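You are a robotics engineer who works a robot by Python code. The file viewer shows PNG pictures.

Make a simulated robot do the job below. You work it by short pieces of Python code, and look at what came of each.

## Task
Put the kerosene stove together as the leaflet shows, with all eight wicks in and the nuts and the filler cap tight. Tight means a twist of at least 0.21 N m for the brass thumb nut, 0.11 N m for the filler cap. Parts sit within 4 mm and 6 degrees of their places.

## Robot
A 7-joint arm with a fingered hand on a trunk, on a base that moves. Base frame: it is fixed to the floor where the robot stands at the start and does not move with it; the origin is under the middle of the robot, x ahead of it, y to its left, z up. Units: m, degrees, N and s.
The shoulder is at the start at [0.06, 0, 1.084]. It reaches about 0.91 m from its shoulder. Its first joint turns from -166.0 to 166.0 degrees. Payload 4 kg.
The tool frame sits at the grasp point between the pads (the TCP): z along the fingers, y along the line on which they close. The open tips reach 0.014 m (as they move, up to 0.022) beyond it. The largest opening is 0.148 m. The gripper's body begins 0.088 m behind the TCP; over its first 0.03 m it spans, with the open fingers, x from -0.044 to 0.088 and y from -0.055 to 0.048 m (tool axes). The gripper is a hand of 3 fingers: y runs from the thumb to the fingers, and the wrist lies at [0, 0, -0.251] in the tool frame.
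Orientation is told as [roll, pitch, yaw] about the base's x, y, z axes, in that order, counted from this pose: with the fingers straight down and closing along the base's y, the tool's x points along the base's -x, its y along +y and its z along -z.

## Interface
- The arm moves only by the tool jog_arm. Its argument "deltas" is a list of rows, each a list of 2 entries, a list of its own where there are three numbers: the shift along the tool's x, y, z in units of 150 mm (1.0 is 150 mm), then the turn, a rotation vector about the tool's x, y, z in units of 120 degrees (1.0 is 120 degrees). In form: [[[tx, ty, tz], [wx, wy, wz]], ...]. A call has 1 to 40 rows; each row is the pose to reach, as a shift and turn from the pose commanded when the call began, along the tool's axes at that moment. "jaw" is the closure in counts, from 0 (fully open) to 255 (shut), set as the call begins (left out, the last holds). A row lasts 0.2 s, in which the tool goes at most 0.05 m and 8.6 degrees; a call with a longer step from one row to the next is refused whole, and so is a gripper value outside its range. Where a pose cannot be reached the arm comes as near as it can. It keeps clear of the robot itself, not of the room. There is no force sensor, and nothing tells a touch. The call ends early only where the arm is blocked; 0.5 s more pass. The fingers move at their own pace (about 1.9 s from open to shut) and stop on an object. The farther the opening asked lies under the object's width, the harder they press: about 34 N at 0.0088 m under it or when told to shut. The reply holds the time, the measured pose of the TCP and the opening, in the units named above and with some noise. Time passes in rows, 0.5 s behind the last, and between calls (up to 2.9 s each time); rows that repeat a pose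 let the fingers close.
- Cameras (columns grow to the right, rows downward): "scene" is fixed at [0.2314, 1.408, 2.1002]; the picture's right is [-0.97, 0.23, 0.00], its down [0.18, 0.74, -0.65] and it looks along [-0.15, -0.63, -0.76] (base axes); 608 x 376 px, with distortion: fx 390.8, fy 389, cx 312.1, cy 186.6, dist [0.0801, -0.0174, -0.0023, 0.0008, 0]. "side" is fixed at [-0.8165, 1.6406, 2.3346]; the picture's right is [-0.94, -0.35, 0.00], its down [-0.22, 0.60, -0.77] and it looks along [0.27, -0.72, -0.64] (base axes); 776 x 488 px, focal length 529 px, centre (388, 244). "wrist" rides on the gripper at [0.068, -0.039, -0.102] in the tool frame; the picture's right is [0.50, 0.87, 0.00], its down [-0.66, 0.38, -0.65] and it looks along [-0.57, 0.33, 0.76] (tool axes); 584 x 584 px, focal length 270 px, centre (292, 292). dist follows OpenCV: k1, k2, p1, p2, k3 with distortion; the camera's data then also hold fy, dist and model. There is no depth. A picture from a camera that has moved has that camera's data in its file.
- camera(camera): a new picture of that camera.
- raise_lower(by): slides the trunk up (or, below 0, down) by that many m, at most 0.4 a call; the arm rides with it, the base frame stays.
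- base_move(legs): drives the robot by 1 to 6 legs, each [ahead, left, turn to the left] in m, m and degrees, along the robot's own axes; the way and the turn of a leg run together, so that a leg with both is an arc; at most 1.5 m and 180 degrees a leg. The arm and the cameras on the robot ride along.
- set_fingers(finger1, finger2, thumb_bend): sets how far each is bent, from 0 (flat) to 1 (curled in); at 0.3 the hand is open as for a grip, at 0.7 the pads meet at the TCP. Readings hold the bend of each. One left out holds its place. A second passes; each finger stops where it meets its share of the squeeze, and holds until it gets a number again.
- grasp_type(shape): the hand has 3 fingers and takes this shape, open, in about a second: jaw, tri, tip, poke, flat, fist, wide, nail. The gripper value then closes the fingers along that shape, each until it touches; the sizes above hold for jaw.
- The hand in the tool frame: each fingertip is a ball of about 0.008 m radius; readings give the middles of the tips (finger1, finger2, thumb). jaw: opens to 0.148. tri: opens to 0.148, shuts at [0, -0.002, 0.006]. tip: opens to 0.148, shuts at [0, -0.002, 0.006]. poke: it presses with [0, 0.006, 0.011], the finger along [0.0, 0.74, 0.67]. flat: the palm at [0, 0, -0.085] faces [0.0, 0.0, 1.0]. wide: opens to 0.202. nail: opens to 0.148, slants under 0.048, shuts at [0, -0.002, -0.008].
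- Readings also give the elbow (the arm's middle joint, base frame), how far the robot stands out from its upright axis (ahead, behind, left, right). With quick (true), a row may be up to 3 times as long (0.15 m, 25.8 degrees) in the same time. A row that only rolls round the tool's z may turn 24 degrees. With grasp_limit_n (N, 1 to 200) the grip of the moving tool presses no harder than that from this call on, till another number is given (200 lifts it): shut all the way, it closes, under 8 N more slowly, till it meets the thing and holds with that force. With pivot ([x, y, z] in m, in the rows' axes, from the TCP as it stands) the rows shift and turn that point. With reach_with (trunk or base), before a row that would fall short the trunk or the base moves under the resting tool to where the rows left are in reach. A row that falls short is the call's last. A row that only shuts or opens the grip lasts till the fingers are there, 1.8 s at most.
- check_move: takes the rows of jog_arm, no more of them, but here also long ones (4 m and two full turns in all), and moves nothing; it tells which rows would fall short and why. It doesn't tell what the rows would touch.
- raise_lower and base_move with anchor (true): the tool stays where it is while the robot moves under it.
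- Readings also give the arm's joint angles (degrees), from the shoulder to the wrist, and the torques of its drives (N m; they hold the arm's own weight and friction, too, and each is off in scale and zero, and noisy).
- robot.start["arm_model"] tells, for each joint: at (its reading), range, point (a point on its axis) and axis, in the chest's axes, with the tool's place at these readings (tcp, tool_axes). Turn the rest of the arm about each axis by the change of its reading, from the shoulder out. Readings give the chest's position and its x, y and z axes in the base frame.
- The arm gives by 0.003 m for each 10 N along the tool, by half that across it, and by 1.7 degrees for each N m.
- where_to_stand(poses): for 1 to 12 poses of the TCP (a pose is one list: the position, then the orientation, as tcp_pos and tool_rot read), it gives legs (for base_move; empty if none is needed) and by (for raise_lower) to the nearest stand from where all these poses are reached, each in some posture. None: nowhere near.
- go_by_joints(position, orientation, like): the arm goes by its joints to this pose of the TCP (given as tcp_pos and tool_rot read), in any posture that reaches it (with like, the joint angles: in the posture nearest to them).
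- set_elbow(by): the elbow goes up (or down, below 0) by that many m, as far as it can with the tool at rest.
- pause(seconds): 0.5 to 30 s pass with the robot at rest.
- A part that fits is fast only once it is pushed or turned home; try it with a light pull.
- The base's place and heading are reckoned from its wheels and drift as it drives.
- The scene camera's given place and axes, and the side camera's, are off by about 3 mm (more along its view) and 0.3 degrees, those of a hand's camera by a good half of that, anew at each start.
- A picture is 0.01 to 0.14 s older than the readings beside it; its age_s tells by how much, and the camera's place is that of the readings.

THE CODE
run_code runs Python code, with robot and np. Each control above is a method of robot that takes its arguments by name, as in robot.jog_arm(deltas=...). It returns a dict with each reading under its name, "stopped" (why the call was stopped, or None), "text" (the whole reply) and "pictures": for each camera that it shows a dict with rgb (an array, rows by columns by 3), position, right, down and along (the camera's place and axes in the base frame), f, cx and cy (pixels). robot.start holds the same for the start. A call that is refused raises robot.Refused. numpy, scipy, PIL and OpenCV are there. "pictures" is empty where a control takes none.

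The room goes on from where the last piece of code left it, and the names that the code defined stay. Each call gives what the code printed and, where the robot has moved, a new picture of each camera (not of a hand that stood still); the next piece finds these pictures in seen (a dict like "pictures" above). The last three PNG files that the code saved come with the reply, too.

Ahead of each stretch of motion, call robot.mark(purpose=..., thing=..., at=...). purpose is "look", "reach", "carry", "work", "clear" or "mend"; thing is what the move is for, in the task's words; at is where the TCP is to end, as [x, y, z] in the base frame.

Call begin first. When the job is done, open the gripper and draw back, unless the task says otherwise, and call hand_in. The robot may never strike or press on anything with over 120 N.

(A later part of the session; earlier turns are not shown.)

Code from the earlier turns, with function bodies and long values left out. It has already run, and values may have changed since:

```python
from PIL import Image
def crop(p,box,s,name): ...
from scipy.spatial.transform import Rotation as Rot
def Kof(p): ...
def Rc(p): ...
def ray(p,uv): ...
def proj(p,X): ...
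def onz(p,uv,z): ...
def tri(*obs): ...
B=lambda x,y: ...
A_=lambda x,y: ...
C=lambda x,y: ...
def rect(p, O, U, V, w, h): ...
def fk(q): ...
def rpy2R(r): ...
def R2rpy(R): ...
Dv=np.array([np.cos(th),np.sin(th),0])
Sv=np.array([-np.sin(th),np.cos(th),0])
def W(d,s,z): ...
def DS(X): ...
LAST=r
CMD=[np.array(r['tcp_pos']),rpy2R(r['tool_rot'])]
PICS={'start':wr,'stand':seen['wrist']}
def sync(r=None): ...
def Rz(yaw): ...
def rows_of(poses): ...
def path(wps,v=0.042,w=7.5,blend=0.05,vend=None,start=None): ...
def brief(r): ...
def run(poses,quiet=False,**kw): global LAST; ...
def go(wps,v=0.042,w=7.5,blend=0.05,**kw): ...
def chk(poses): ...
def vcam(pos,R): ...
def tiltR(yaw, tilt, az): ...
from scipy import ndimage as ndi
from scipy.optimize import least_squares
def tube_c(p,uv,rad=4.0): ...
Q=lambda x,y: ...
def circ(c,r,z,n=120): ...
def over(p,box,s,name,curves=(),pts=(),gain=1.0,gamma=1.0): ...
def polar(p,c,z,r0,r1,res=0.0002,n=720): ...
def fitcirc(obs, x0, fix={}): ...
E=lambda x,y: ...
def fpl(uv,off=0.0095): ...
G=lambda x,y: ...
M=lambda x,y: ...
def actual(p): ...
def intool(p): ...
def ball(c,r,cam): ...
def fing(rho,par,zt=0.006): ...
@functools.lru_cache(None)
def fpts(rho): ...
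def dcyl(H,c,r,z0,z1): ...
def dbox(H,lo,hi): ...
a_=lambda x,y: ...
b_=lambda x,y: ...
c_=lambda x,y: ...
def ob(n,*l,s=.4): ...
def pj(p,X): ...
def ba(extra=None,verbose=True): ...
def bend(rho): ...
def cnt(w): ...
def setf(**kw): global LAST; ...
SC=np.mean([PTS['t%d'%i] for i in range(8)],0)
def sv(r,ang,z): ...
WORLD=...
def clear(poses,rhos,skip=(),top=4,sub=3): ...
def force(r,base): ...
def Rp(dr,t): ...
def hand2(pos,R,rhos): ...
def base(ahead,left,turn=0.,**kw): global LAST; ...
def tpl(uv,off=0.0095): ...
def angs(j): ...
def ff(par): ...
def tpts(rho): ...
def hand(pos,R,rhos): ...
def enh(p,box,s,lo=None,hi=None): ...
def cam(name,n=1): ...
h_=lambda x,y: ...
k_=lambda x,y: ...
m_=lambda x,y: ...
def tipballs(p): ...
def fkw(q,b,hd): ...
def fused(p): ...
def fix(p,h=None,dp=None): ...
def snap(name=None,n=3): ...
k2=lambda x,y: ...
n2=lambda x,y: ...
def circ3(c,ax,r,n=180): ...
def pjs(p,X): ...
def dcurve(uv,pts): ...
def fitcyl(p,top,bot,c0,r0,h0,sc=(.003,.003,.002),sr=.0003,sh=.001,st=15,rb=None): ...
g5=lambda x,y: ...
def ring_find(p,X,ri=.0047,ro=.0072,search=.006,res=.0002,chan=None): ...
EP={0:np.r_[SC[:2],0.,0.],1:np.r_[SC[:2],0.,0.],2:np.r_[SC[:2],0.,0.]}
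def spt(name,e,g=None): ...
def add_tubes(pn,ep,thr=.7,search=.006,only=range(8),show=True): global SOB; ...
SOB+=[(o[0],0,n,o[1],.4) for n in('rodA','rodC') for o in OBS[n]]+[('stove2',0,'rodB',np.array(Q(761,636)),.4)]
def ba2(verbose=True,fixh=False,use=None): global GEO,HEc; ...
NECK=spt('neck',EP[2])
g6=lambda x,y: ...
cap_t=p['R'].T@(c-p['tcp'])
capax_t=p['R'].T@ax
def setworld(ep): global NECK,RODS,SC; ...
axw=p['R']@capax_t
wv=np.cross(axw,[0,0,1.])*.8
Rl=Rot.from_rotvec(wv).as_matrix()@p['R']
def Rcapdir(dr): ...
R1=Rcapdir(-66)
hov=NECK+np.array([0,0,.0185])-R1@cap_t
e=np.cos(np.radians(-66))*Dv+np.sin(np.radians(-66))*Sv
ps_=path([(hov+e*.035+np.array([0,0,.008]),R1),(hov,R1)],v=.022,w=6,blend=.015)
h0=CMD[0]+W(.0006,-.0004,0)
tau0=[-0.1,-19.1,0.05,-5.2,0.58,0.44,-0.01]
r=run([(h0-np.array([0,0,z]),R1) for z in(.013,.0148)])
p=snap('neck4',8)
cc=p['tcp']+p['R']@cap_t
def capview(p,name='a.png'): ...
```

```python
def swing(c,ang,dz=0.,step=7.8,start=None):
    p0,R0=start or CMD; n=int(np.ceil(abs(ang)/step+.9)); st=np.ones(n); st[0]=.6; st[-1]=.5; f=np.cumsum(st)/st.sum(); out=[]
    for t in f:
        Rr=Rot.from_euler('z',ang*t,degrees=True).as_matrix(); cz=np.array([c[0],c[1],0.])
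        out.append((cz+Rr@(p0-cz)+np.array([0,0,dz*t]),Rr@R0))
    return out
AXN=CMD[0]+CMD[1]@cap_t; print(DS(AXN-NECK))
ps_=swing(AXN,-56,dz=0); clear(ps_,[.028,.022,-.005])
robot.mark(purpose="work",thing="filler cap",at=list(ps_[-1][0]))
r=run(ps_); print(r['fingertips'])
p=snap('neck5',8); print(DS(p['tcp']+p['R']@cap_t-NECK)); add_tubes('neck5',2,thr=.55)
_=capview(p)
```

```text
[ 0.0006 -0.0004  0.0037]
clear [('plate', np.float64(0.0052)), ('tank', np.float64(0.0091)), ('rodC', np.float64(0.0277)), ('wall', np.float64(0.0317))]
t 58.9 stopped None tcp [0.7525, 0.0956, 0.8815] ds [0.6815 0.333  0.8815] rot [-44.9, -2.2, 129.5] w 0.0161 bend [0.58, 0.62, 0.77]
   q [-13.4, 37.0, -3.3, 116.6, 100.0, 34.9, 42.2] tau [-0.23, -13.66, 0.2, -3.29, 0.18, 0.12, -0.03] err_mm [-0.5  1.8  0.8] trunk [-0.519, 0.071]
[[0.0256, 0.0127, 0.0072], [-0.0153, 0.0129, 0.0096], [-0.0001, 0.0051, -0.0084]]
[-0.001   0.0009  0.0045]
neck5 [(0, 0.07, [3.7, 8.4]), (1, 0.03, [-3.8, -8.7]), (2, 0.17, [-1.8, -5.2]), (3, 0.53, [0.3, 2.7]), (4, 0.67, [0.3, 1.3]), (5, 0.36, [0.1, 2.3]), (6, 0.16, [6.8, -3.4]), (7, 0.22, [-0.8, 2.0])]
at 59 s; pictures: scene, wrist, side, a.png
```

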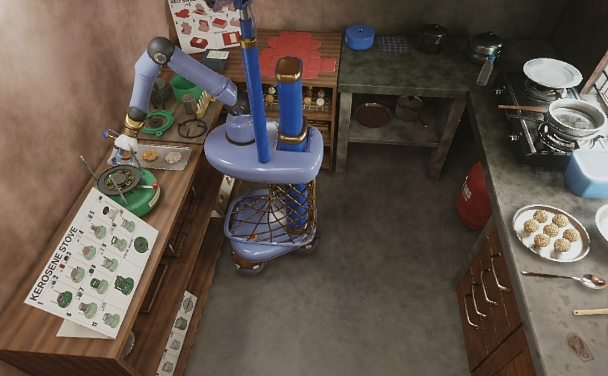

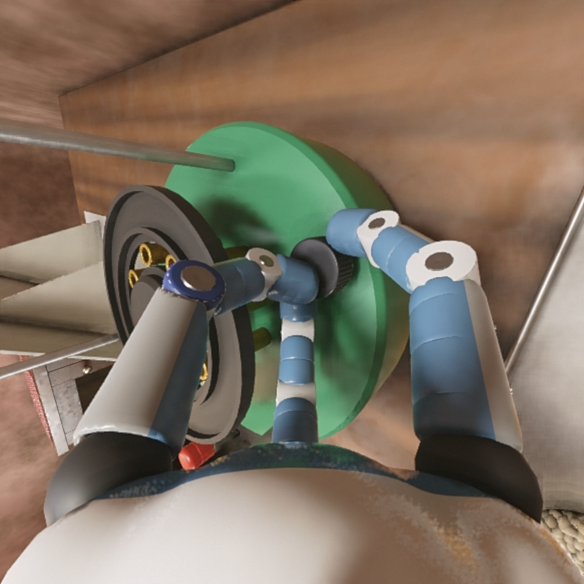

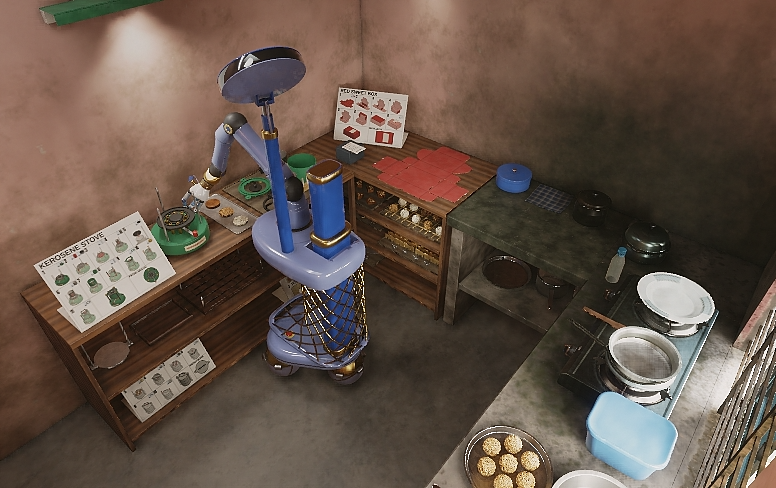

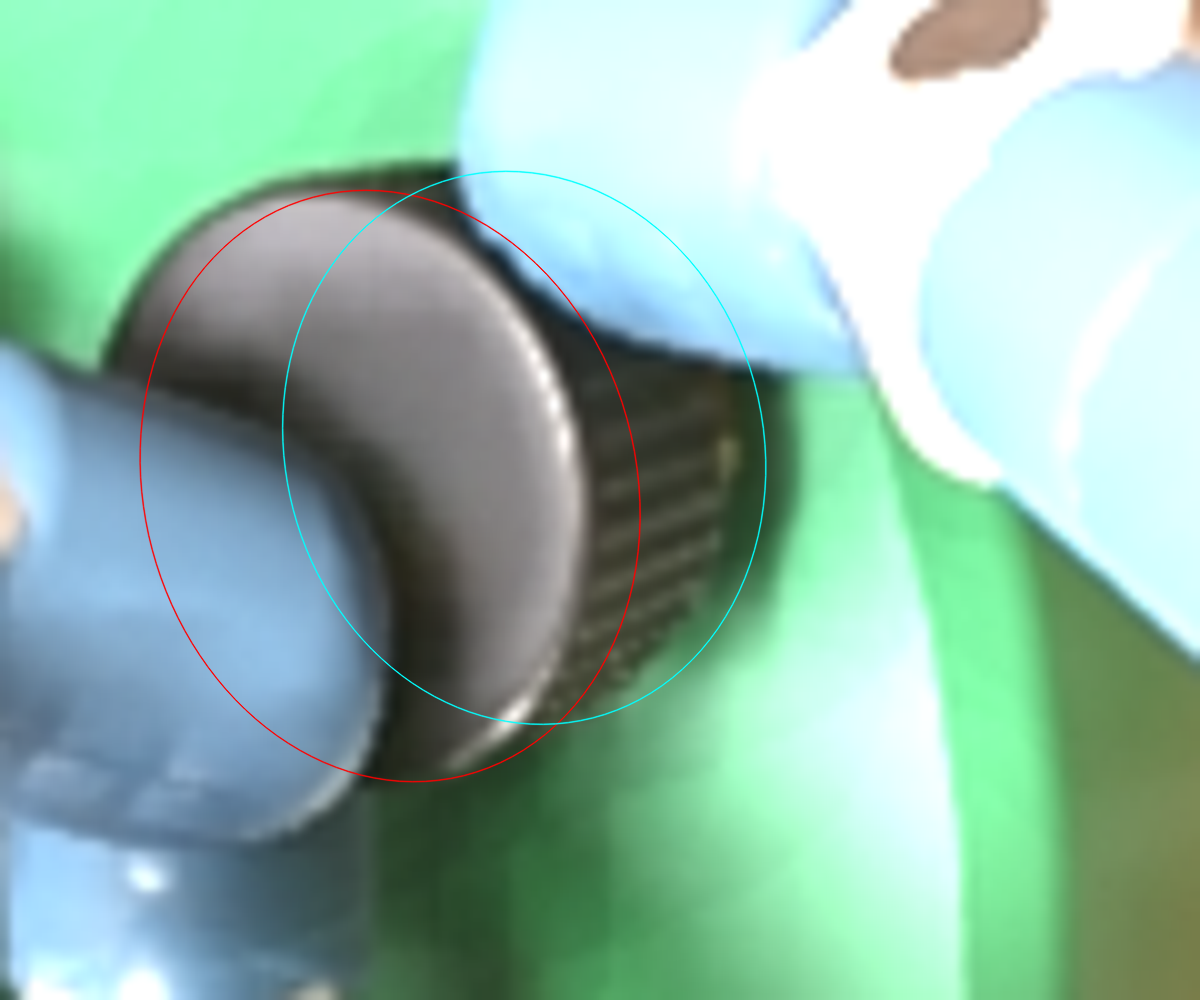

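```python
g6=lambda x,y:(280+x/10,220+y/10)
c,ax,rr,hh=fitcyl(p,[g6(*a) for a in[(320,178),(190,225),(103,360),(470,245),(560,370),(590,500),(560,670),(490,755),(400,780)]],[g6(*a) for a in[(728,400),(722,520),(690,620),(630,695)]],NECK+np.array([0,0,.008]),.0148,.013,sc=(.001,.001,.003),st=1.5)
print(DS(c-NECK))
PIN=np.array([0,.013,.007])
for ztip in(.004,-.001):
 for t in(48,52,56,60):
    row=[]
    for dr in(-50,-55,-60,-65,-90,-125,-130,-135,-140,-145,-150):
        R=Rp(dr,t); pos=NECK+np.array([0,0,ztip])-R@PIN; H=hand(pos,R,[.031,.031,-.005])
        c_={k:dcyl(H,*WORLD[k]) for k in('plate','rodA','rodC','tank')}; c_['wall']=(0.842-DS(H[:,:3])[:,0]-H[:,3]).min()
        k=min(c_,key=c_.get); row.append('%d:%s%.0f'%(dr,k[0]+k[-1],c_[k]*1000))
    print(ztip,t,' '.join(row))
```

```text
top [0.6829 0.3267 0.8729] tilt deg(d,s) [-1.   1.2] r 0.0147 h 0.0129 sd [0.14 0.78 1.1  1.51 1.56 0.16 0.47] res [ 0.7 -0.3  0.2 -0.4 -0.4 -0.5  0.6  1.1 -1.7  0.7 -1.  -0.2  1.2]
[0.     0.0004 0.0097]
0.004 48 -50:wl-8 -55:wl4 -60:pe8 -65:pe8 -90:pe8 -125:pe9 -130:pe6 -135:pe1 -140:pe-4 -145:pe-8 -150:pe-12
0.004 52 -50:wl-16 -55:wl-3 -60:tk9 -65:tk9 -90:tk9 -125:tk9 -130:pe9 -135:pe4 -140:pe-0 -145:pe-5 -150:pe-9
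0.004 56 -50:wl-24 -55:wl-9 -60:wl6 -65:tk9 -90:tk9 -125:tk9 -130:tk9 -135:pe7 -140:pe3 -145:pe-1 -150:pe-5
0.004 60 -50:wl-30 -55:wl-15 -60:wl1 -65:tk9 -90:tk9 -125:tk9 -130:tk9 -135:tk9 -140:pe7 -145:pe3 -150:pe-1
-0.001 48 -50:wl-8 -55:wl4 -60:tk5 -65:tk5 -90:tk5 -125:tk5 -130:tk5 -135:pe4 -140:pe-1 -145:pe-5 -150:pe-10
-0.001 52 -50:wl-16 -55:wl-3 -60:tk4 -65:tk4 -90:tk4 -125:tk4 -130:tk4 -135:tk4 -140:pe3 -145:pe-1 -150:pe-6
-0.001 56 -50:wl-24 -55:wl-9 -60:tk4 -65:tk4 -90:tk4 -125:tk4 -130:tk4 -135:tk4 -140:tk4 -145:pe3 -150:pe-2
-0.001 60 -50:wl-30 -55:wl-15 -60:wl1 -65:tk4 -90:tk4 -125:tk4 -130:tk4 -135:tk4 -140:tk4 -145:tk4 -150:rC0
at 59 s; pictures: none, as the robot has not moved
```

```python
def cap_pose(dr,zt,t=56): R=Rp(dr,t); return (np.r_[NECK[:2],NECK[2]+zt]-R@PIN,R)
def arc(d0,d1,z0,z1,t0=56,t1=56,step=7.8):
    n=int(np.ceil(np.hypot(d1-d0,t1-t0)/step+.9)); st=np.ones(n); st[0]=.6; st[-1]=.5; f=np.cumsum(st)/st.sum()
    return [cap_pose(d0+(d1-d0)*t,z0+(z1-z0)*t,t0+(t1-t0)*t) for t in f]
def capfit(p,quiet=False):
    pass
setf(finger1=.568,finger2=.568)
ps_=arc(-122,-62,.004,.004,45,56); clear(ps_,[.032,.032,-.005]); r=run(ps_)
p=snap('cs2a',6); add_tubes('cs2a',2,thr=.55)
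cs=[circ(NECK,.0148,NECK[2]+.008),circ(NECK,.0148,NECK[2]-.005)]
_=over(enh(p,(260,200,400,360),7,lo=5,hi=150),(270,210,400,330),9,'a.png',cs+tipballs(p))
```

```text
None bend [0.56, 0.55, 0.73] tips [[0.0291, 0.0159, 0.0062], [-0.0294, 0.0177, 0.0076], [-0.0005, 0.003, -0.0075]] w 0.0189
clear [('wall', np.float64(0.0052)), ('plate', np.float64(0.0064)), ('tank', np.float64(0.0082)), ('rodC', np.float64(0.024))]
t 62.5 stopped None tcp [0.749, 0.0917, 0.8821] ds [0.6795 0.3282 0.8821] rot [-55.8, 0.2, -170.8] w 0.0191 bend [0.56, 0.56, 0.78]
   q [-6.3, 63.2, -3.8, 67.1, 52.4, 85.3, 43.2] tau [0.45, -20.47, 0.58, -4.9, 0.67, 0.48, -0.08] err_mm [-2.3  1.5  0.2] trunk [-0.519, 0.071]
cs2a [(0, 0.62, [-1.2, 0.2]), (1, 0.11, [-3.3, 8.8]), (2, 0.17, [-1.1, 1.0]), (3, 0.7, [-0.7, 0.2]), (4, 0.73, [-0.4, -0.2]), (5, 0.79, [-0.8, -0.0]), (6, 0.76, [-0.8, -0.3]), (7, 0.65, [-0.2, -0.5])]
at 62 s; pictures: scene, wrist, side, a.png
```

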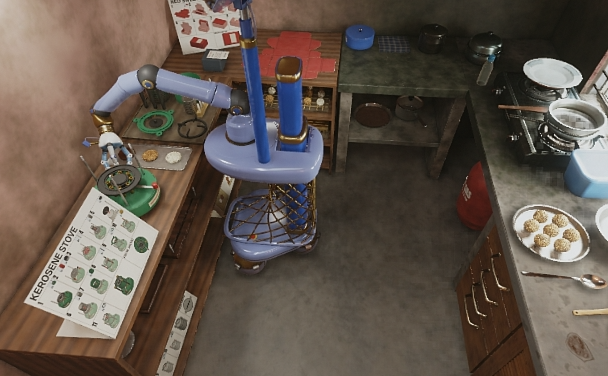

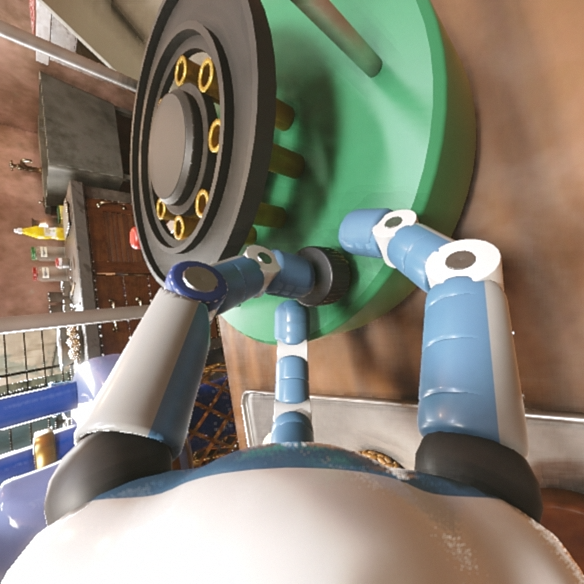

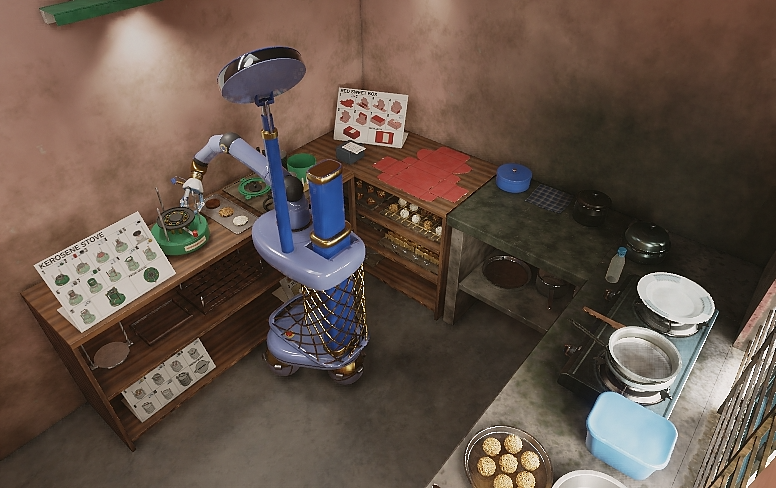

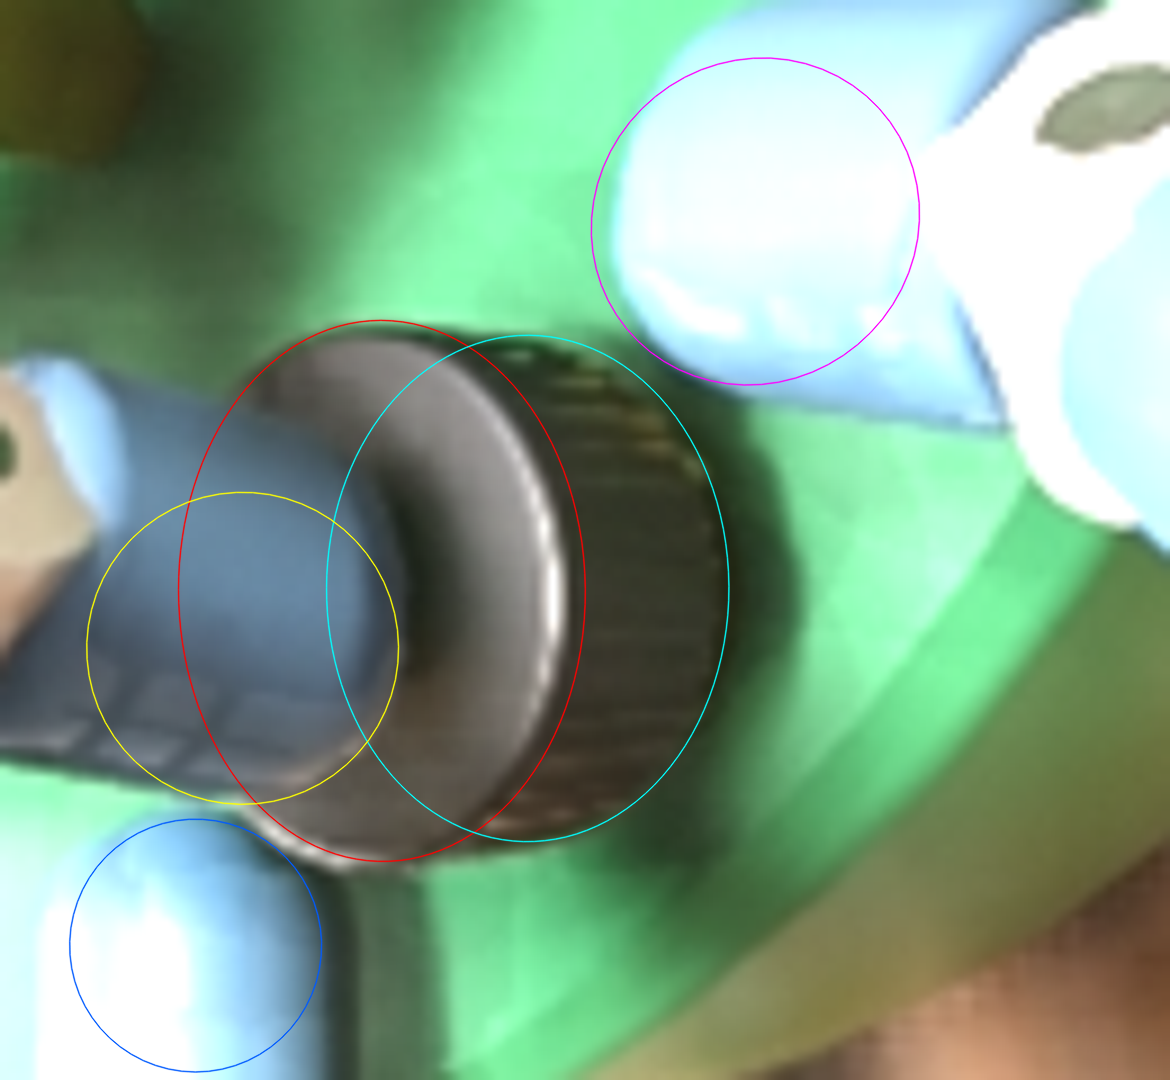

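```python
def capstate(name,dr):
    p=snap(name,6); add_tubes(name,2,thr=.55); print('tips',LAST['fingertips'])
    cs=[circ(NECK,.0148,NECK[2]+.008),circ(NECK,.0148,NECK[2]-.005)]
    return over(enh(p,(260,200,400,360),7,lo=5,hi=130),(280,225,380,320),7,None,cs)
setf(finger1=.65,finger2=.65)
a=capstate('cs2b',-62)
r=run(arc(-62,-138,.004,.0033))
b=capstate('cs2c',-138)
Image.fromarray(np.hstack([a,b])).save('a.png')
```

```text
None bend [0.61, 0.62, 0.74] tips [[0.0212, 0.011, 0.0084], [-0.0184, 0.0104, 0.0079], [0.0001, 0.0048, -0.0082]] w 0.012
cs2b [(0, 0.6, [-2.7, 1.2]), (1, 0.16, [-5.4, 5.8]), (2, 0.16, [4.9, -0.8]), (3, 0.68, [-1.6, 1.5]), (4, 0.7, [-1.0, 0.9]), (5, 0.76, [-1.5, 0.9]), (6, 0.74, [-1.6, 0.5]), (7, 0.64, [-1.1, 0.1])]
tips [[0.0212, 0.011, 0.0084], [-0.0184, 0.0104, 0.0079], [0.0001, 0.0048, -0.0082]]
t 66.4 stopped None tcp [0.7515, 0.0901, 0.8801] ds [0.6824 0.3275 0.8801] rot [-56.2, -0.1, 113.3] w 0.0124 bend [0.61, 0.63, 0.7]
   q [-13.8, 38.0, 0.5, 128.6, 146.5, 44.4, 8.6] tau [1.14, -16.04, -0.68, -3.97, 0.58, 0.98, -0.03] err_mm [-1.4  0.7 -1.1] trunk [-0.519, 0.071]
cs2c [(0, 0.35, [0.4, -0.6]), (1, 0.0, [-6.4, -1.2]), (2, 0.03, [-0.1, -2.7]), (3, 0.16, [2.9, -4.9]), (4, 0.18, [-4.2, 5.5]), (5, 0.32, [2.8, 3.7]), (6, 0.34, [-0.4, 0.9]), (7, 0.71, [0.6, -0.2])]
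tips [[0.0227, 0.009, 0.0083], [-0.0182, 0.0086, 0.0066], [0.0003, -0.0001, -0.0059]]
at 66 s; pictures: scene, wrist, side, a.png
```

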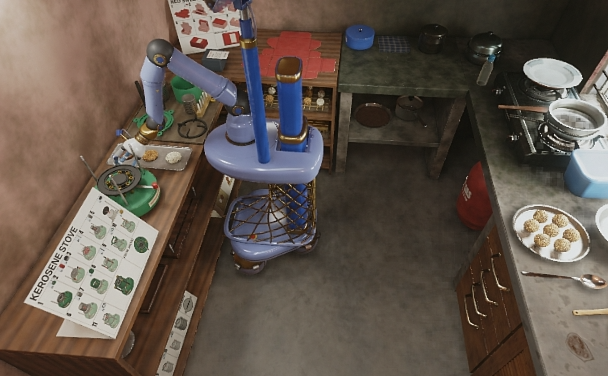

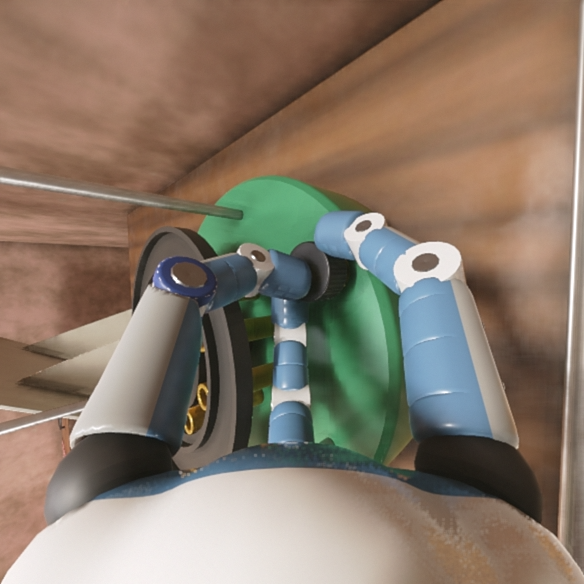

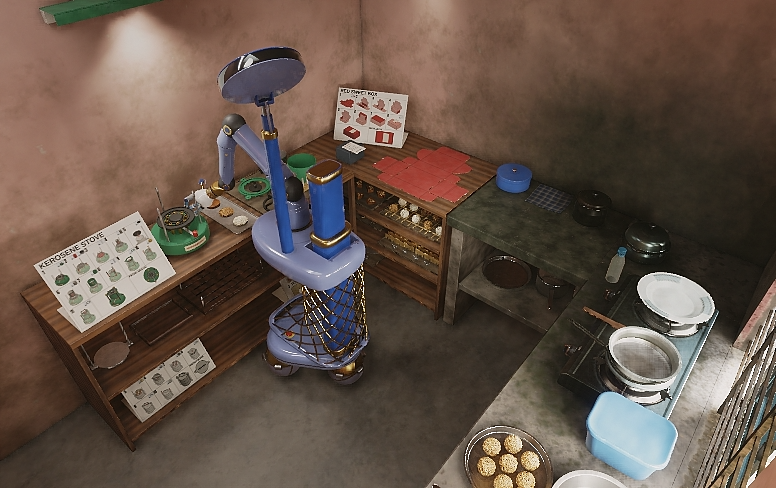

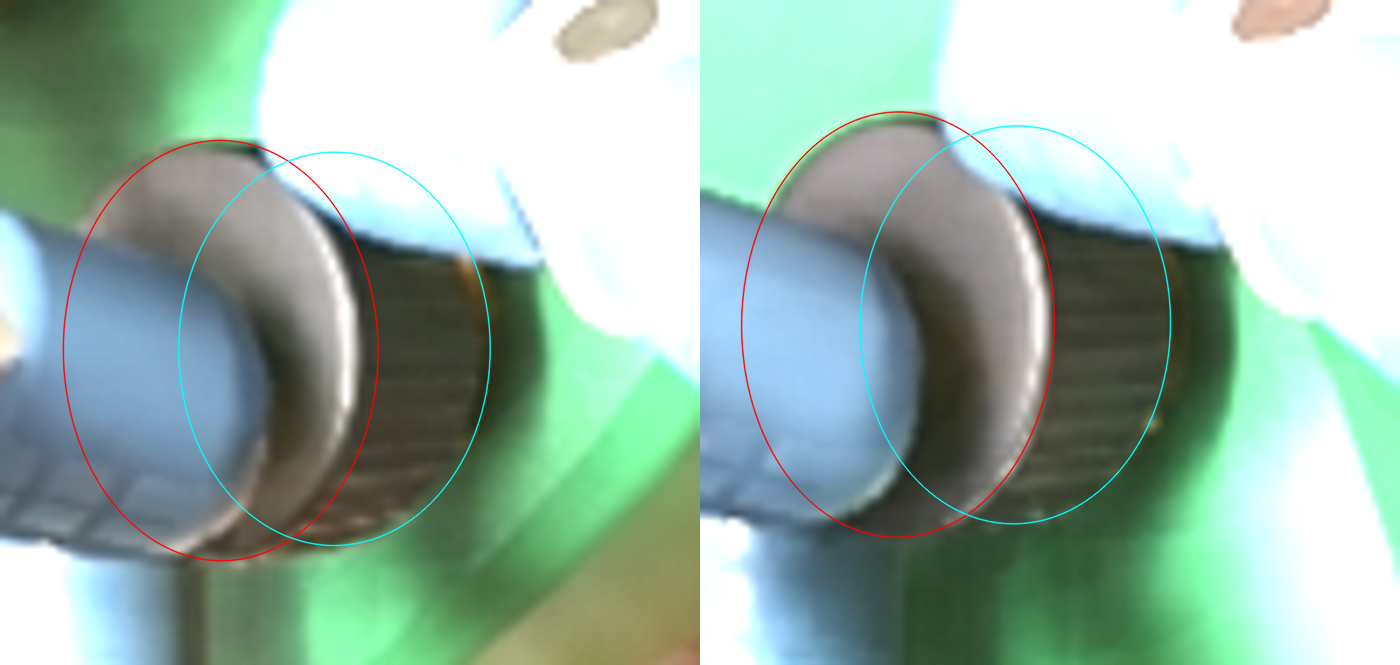

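```python
setf(finger1=.568,finger2=.568,thumb_bend=.705)
r=run(arc(-138,-62,.0035,.0038))
p=snap('cs3a',6); add_tubes('cs3a',2,thr=.55)
def relview(pn,box=(280,225,380,320),s=7,top=.008):
    """overlay of the cap, with the picture's pose corrected on the tubes"""
    p=fix(PICS[pn]); so=[o for o in SOB if o[0]==pn and o[2][0]=='t']
    def f(x):
        q=fix(PICS[pn],dp=x/1000); return np.r_[np.concatenate([(pj(q,spt(o[2],EP[o[1]]))-o[3])/.3 for o in so]),x[:2]/1.5,x[2]/.4,x[3:]/1.]
    s_=least_squares(f,np.zeros(6),loss='soft_l1'); q=fix(PICS[pn],dp=s_.x/1000); print(pn,s_.x.round(2))
    return over(enh(q,(260,200,400,360),7,lo=5,hi=130),box,s,None,[circ(NECK,.0148,NECK[2]+top),circ(NECK,.0148,NECK[2]+top-.013)])
Image.fromarray(np.hstack([relview('cs2a'),relview('cs3a')])).save('a.png')
```

```text
None bend [0.56, 0.56, 0.69] tips [[0.0293, 0.0161, 0.0057], [-0.0295, 0.0171, 0.006], [-0.0001, -0.0053, 0.0046]] w 0.0216
t 70.6 stopped None tcp [0.7505, 0.0929, 0.8815] ds [0.6805 0.3298 0.8815] rot [-56.1, 0.0, -170.9] w 0.0231 bend [0.56, 0.56, 0.7]
   q [-4.9, 63.3, -1.4, 67.1, 50.9, 84.5, 43.9] tau [0.19, -20.16, 1.09, -5.35, 0.75, 0.62, -0.06] err_mm [-0.8  2.7 -0.2] trunk [-0.519, 0.071]
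cs3a [(0, 0.58, [-0.8, 0.4]), (1, 0.14, [-2.1, 6.6]), (2, 0.16, [7.7, -3.0]), (3, 0.64, [-0.6, 0.1]), (4, 0.7, [-0.1, -0.3]), (5, 0.76, [-0.5, -0.0]), (6, 0.74, [-0.4, -0.1]), (7, 0.63, [0.6, -0.6])]
cs2a [ 0.42  0.39 -0.24 -0.2  -0.02  0.3 ]
cs3a [ 0.38  0.03 -0.   -0.18 -0.04  0.15]
at 71 s; pictures: scene, wrist, side, a.png
```

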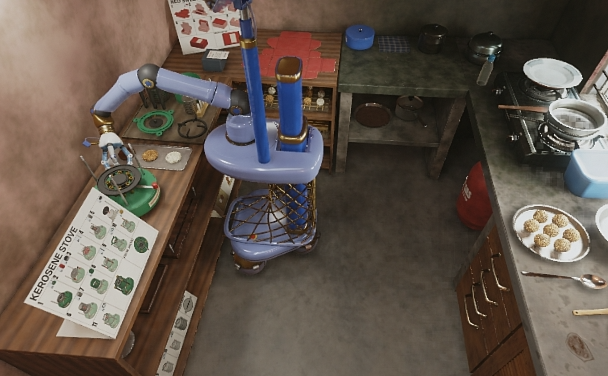

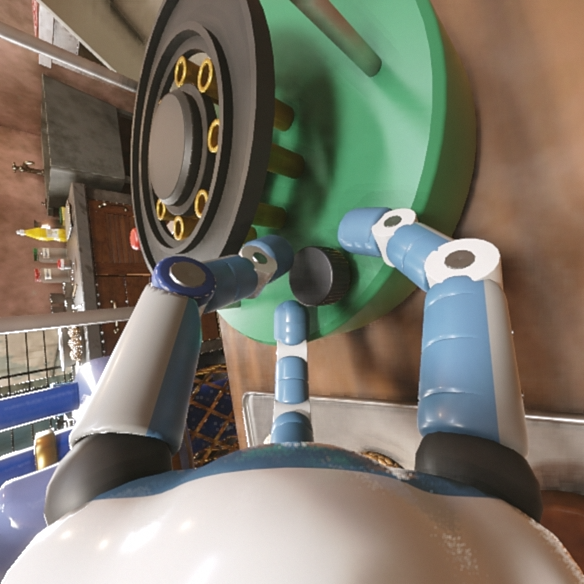

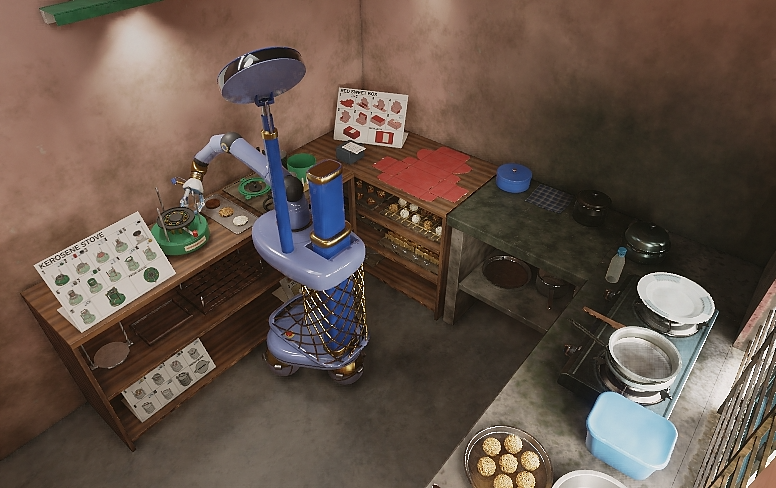

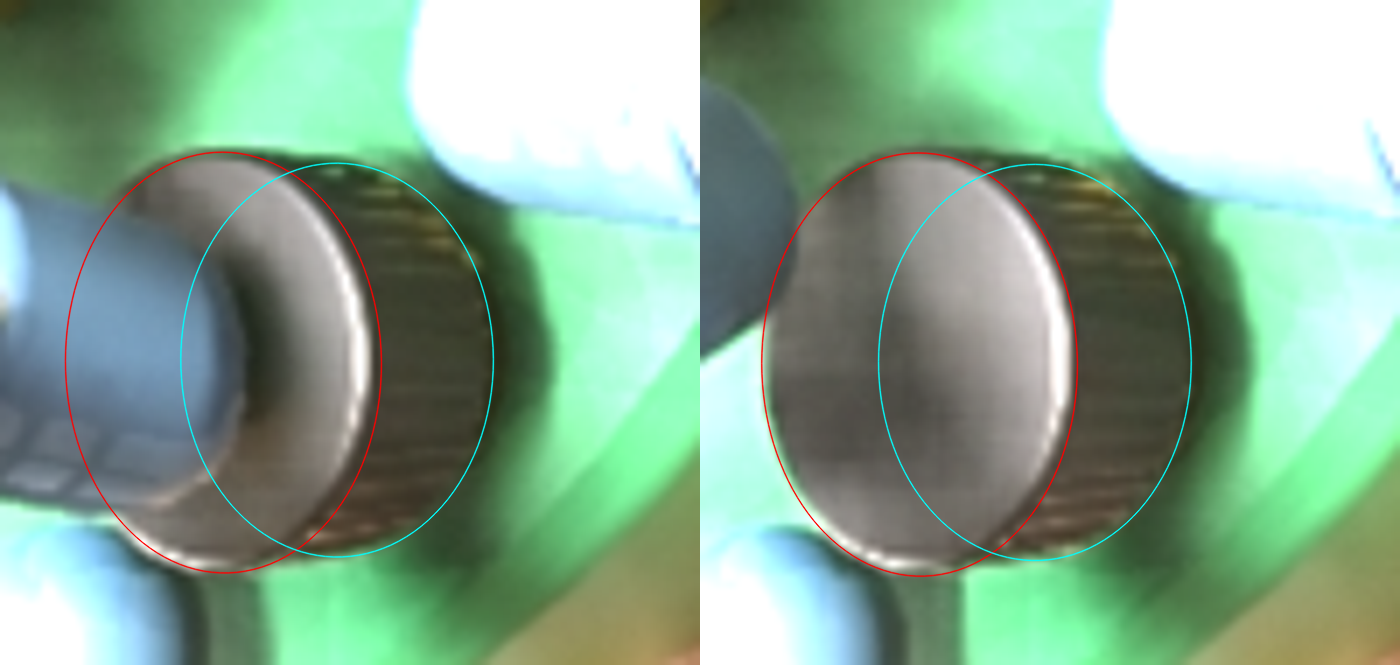

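```python
def posefix(pn,sxy=1.5):
    so=[o for o in SOB if o[0]==pn and o[2][0]=='t']
    def f(x):
        q=fix(PICS[pn],dp=x/1000); return np.r_[np.concatenate([(pj(q,spt(o[2],EP[o[1]]))-o[3])/.3 for o in so]),x[:2]/sxy,x[2]/.4,x[3:]/1.]
    s_=least_squares(f,np.zeros(6),loss='soft_l1'); return fix(PICS[pn],dp=s_.x/1000),s_.x
def capheight(pn):
    q,x=posefix(pn,3); g=q['rgb'].astype(float).mean(2); a0=np.arctan2(*(q['position']-NECK)[1::-1]); a=a0+np.radians(np.linspace(-35,35,29))
    zs=np.arange(-.002,.012,.0001); v=[]
    for z in zs:
        uv=pjs(q,np.stack([NECK[0]+.0146*np.cos(a),NECK[1]+.0146*np.sin(a),np.full(29,NECK[2]+z)],1))-.5; v.append(ndi.map_coordinates(g,[uv[:,1],uv[:,0]],order=3).mean())
    d=np.gradient(ndi.gaussian_filter1d(np.array(v),3)); return round(zs[d.argmax()]*1000,2),x[:3].round(1)
print(capheight('cs2a'),capheight('cs3a'))
ZT=.0035; NS=3
def stroke():
    global ZT,NS
    robot.set_fingers(finger1=.65,finger2=.65)
    r=run(arc(-62,-138,ZT+.0003,ZT-.0003),quiet=True); print('end tau',r['joint torques'][4:],'tips',r['fingertips'],'rot',r['tool_rot'])
    snap('cs%dc'%NS,4)
    if r['stopped'] or r['joint torques'][6]>.06: return False
    robot.set_fingers(finger1=.568,finger2=.568); ZT-=.0006; NS+=1
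    r=run(arc(-138,-62,ZT+.0003,ZT+.0003),quiet=True); pn='cs%da'%NS; snap(pn,6); add_tubes(pn,2,thr=.55,show=False); print(pn,capheight(pn))
    return True
for i in range(2):
    if not stroke(): break
Image.fromarray(np.hstack([relview('cs3a'),relview('cs%da'%NS)])).save('a.png')
```

```text
(np.float64(9.3), array([ 0.4,  0.4, -0.2])) (np.float64(8.7), array([ 0.4,  0. , -0. ]))
end tau [-0.13, 0.48, -0.03] tips [[0.0221, 0.0083, 0.0077], [-0.0192, 0.0085, 0.0079], [0.0002, -0.0085, 0.0059]] rot [-55.9, -0.4, 113.0]
cs4a (np.float64(7.9), array([ 0.5, -0.6,  0.1]))
end tau [0.49, 0.55, -0.01] tips [[0.0221, 0.0064, 0.0077], [-0.0178, 0.0089, 0.0069], [0.0002, -0.0085, 0.0059]] rot [-56.0, -0.1, 113.4]
cs5a (np.float64(7.5), array([ 0.6, -0.5, -0. ]))
cs3a [ 0.38  0.03 -0.   -0.18 -0.04  0.15]
cs5a [ 0.63 -0.5  -0.06 -0.23 -0.01  0.19]
at 87 s; pictures: scene, wrist, side, a.png
```

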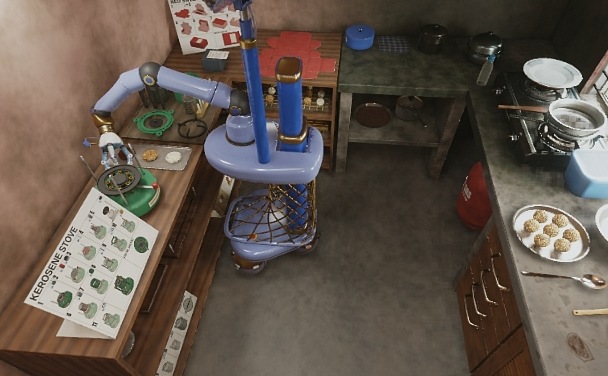

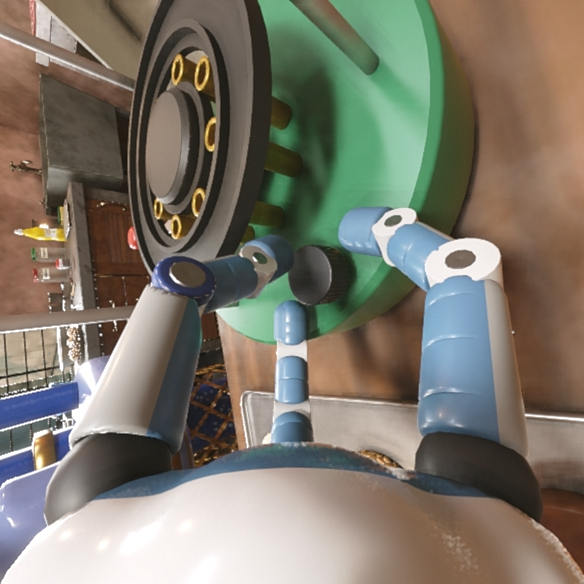

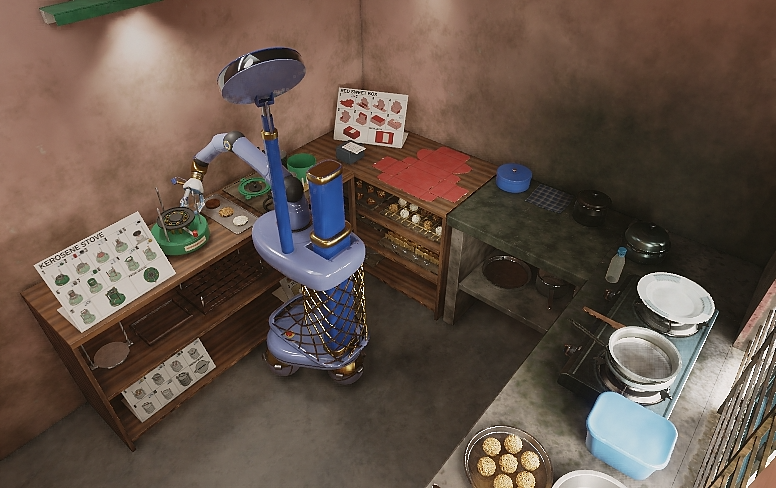

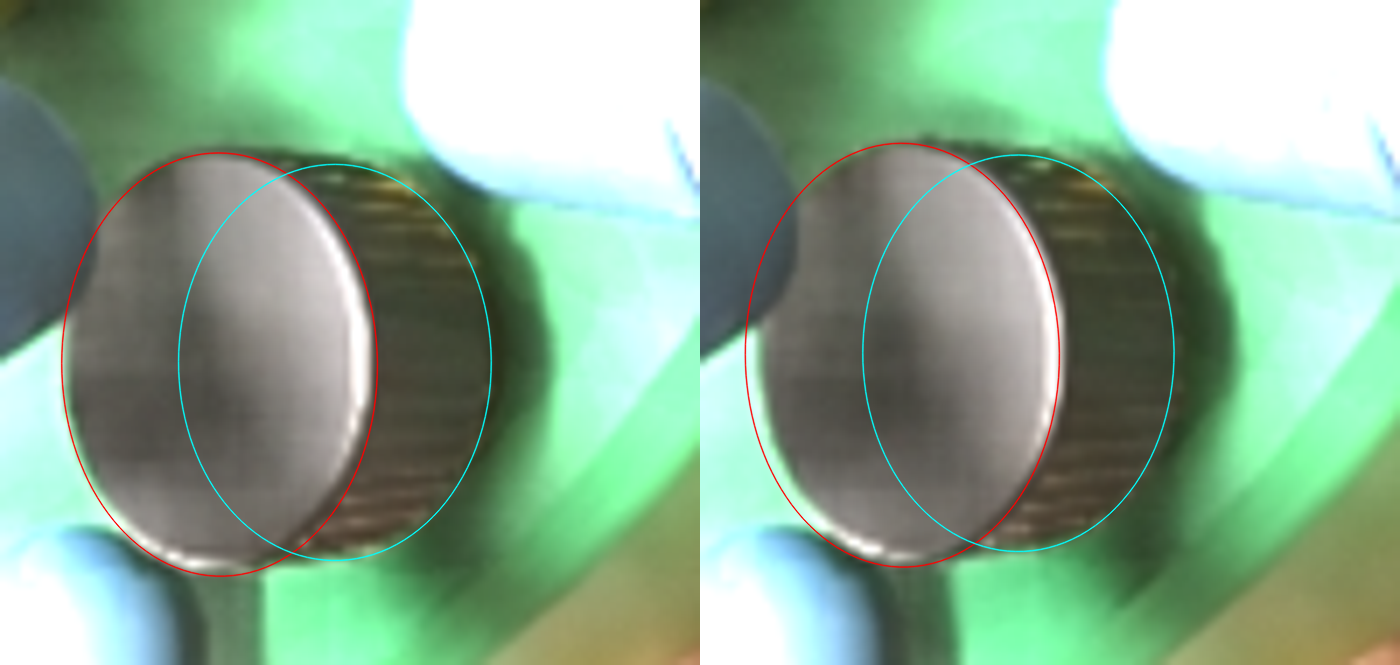

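```python
HS=[7.5]
for i in range(3):
    if not stroke(): break
    HS.append(capheight('cs%da'%NS)[0])
    if HS[-2]-HS[-1]<.25: break
print(HS)
Image.fromarray(np.hstack([relview('cs5a'),relview('cs%da'%NS)])).save('a.png')
```

```text
end tau [0.25, 0.96, -0.06] tips [[0.0228, 0.0093, 0.0087], [-0.0186, 0.01, 0.0067], [0.0002, -0.0085, 0.0059]] rot [-55.9, -0.2, 113.4]
cs6a (np.float64(7.0), array([ 0.6, -0.3,  0.1]))
end tau [0.3, 1.07, -0.06] tips [[0.0228, 0.009, 0.0093], [-0.0181, 0.0096, 0.0076], [0.0002, -0.0085, 0.0059]] rot [-56.4, -0.2, 113.3]
cs7a (np.float64(6.3), array([-0.1, -0.4,  0. ]))
end tau [0.32, 1.06, -0.07] tips [[0.0233, 0.0098, 0.0082], [-0.0176, 0.0082, 0.0061], [0.0002, -0.0085, 0.0059]] rot [-56.1, -0.4, 113.4]
cs8a (np.float64(5.8), array([ 0.7, -0.3, -0.2]))
[7.5, np.float64(7.0), np.float64(6.3), np.float64(5.8)]
cs5a [ 0.63 -0.5  -0.06 -0.23 -0.01  0.19]
cs8a [ 0.65 -0.28 -0.16 -0.13 -0.07  0.21]
at 109 s; pictures: scene, wrist, side, a.png
```

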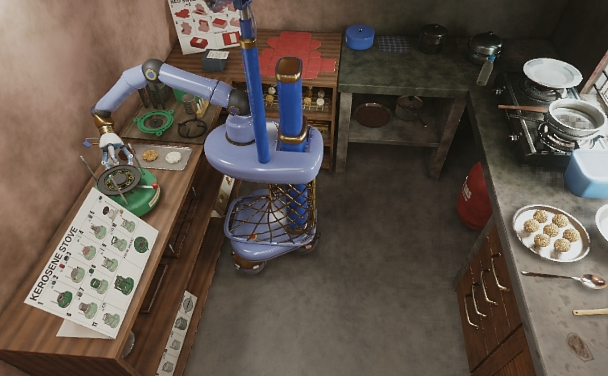

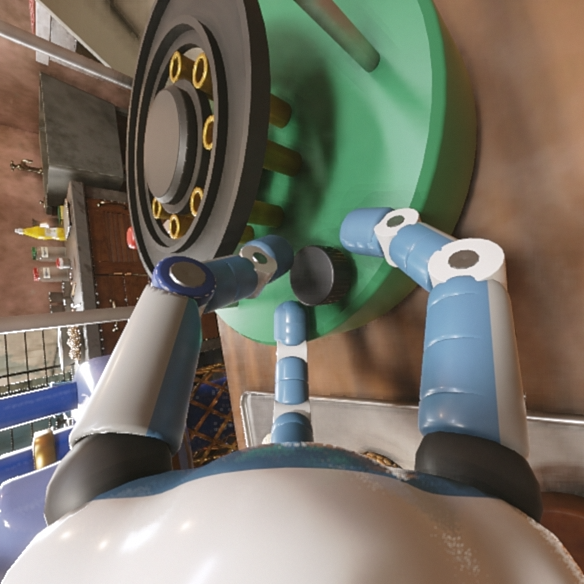

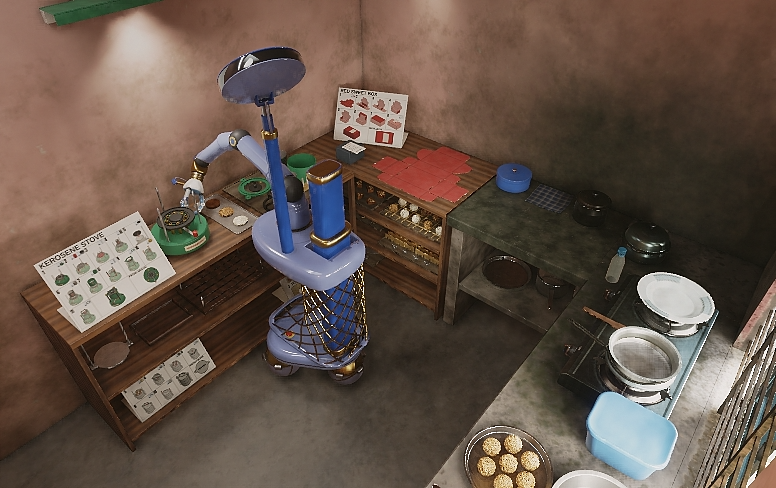

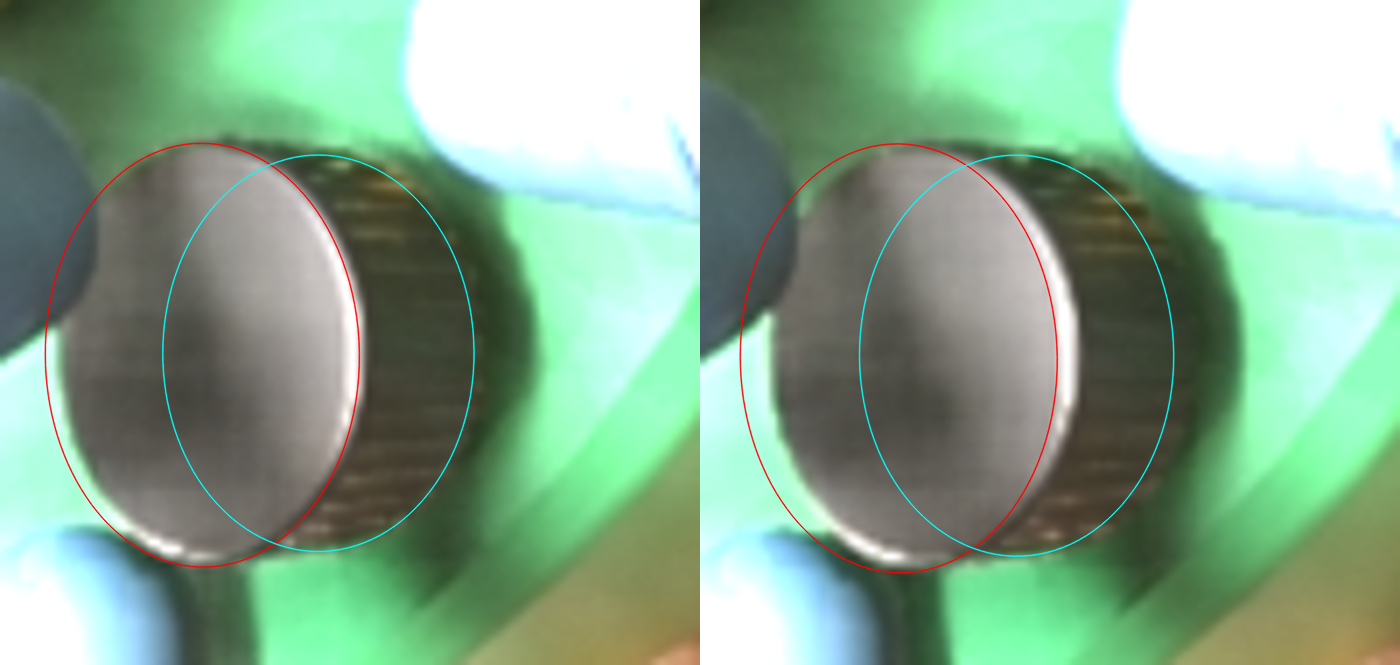

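```python
for i in range(3):
    ZT=max(ZT,-.0004)
    if not stroke(): break
    HS.append(capheight('cs%da'%NS)[0])
    if HS[-2]-HS[-1]<.25: break
print(HS)
Image.fromarray(np.hstack([relview('cs8a'),relview('cs%da'%NS)])).save('a.png')
```

```text
end tau [0.25, 0.78, -0.01] tips [[0.0228, 0.0072, 0.0079], [-0.0172, 0.0079, 0.0073], [0.0002, -0.0085, 0.0059]] rot [-55.9, 0.1, 113.7]
cs9a (np.float64(5.1), array([ 0.6,  0.4, -0.4]))
end tau [-0.16, 0.69, -0.04] tips [[0.0218, 0.0077, 0.0078], [-0.0176, 0.008, 0.0056], [0.0002, -0.0085, 0.0059]] rot [-55.7, -0.2, 113.5]
cs10a (np.float64(4.4), array([ 0.6,  0.6, -0.2]))
end tau [-1.12, 0.07, -0.04] tips [[0.0222, 0.0078, 0.0079], [-0.0174, 0.0105, 0.0078], [0.0002, -0.0085, 0.0059]] rot [-55.8, -0.2, 113.1]
cs11a (np.float64(3.8), array([ 0.8, -0.5, -0.4]))
[7.5, np.float64(7.0), np.float64(6.3), np.float64(5.8), np.float64(5.1), np.float64(4.4), np.float64(3.8)]
cs8a [ 0.65 -0.28 -0.16 -0.13 -0.07  0.21]
cs11a [ 0.79 -0.46 -0.44 -0.33 -0.03  0.3 ]
at 132 s; pictures: scene, wrist, side, a.png
```

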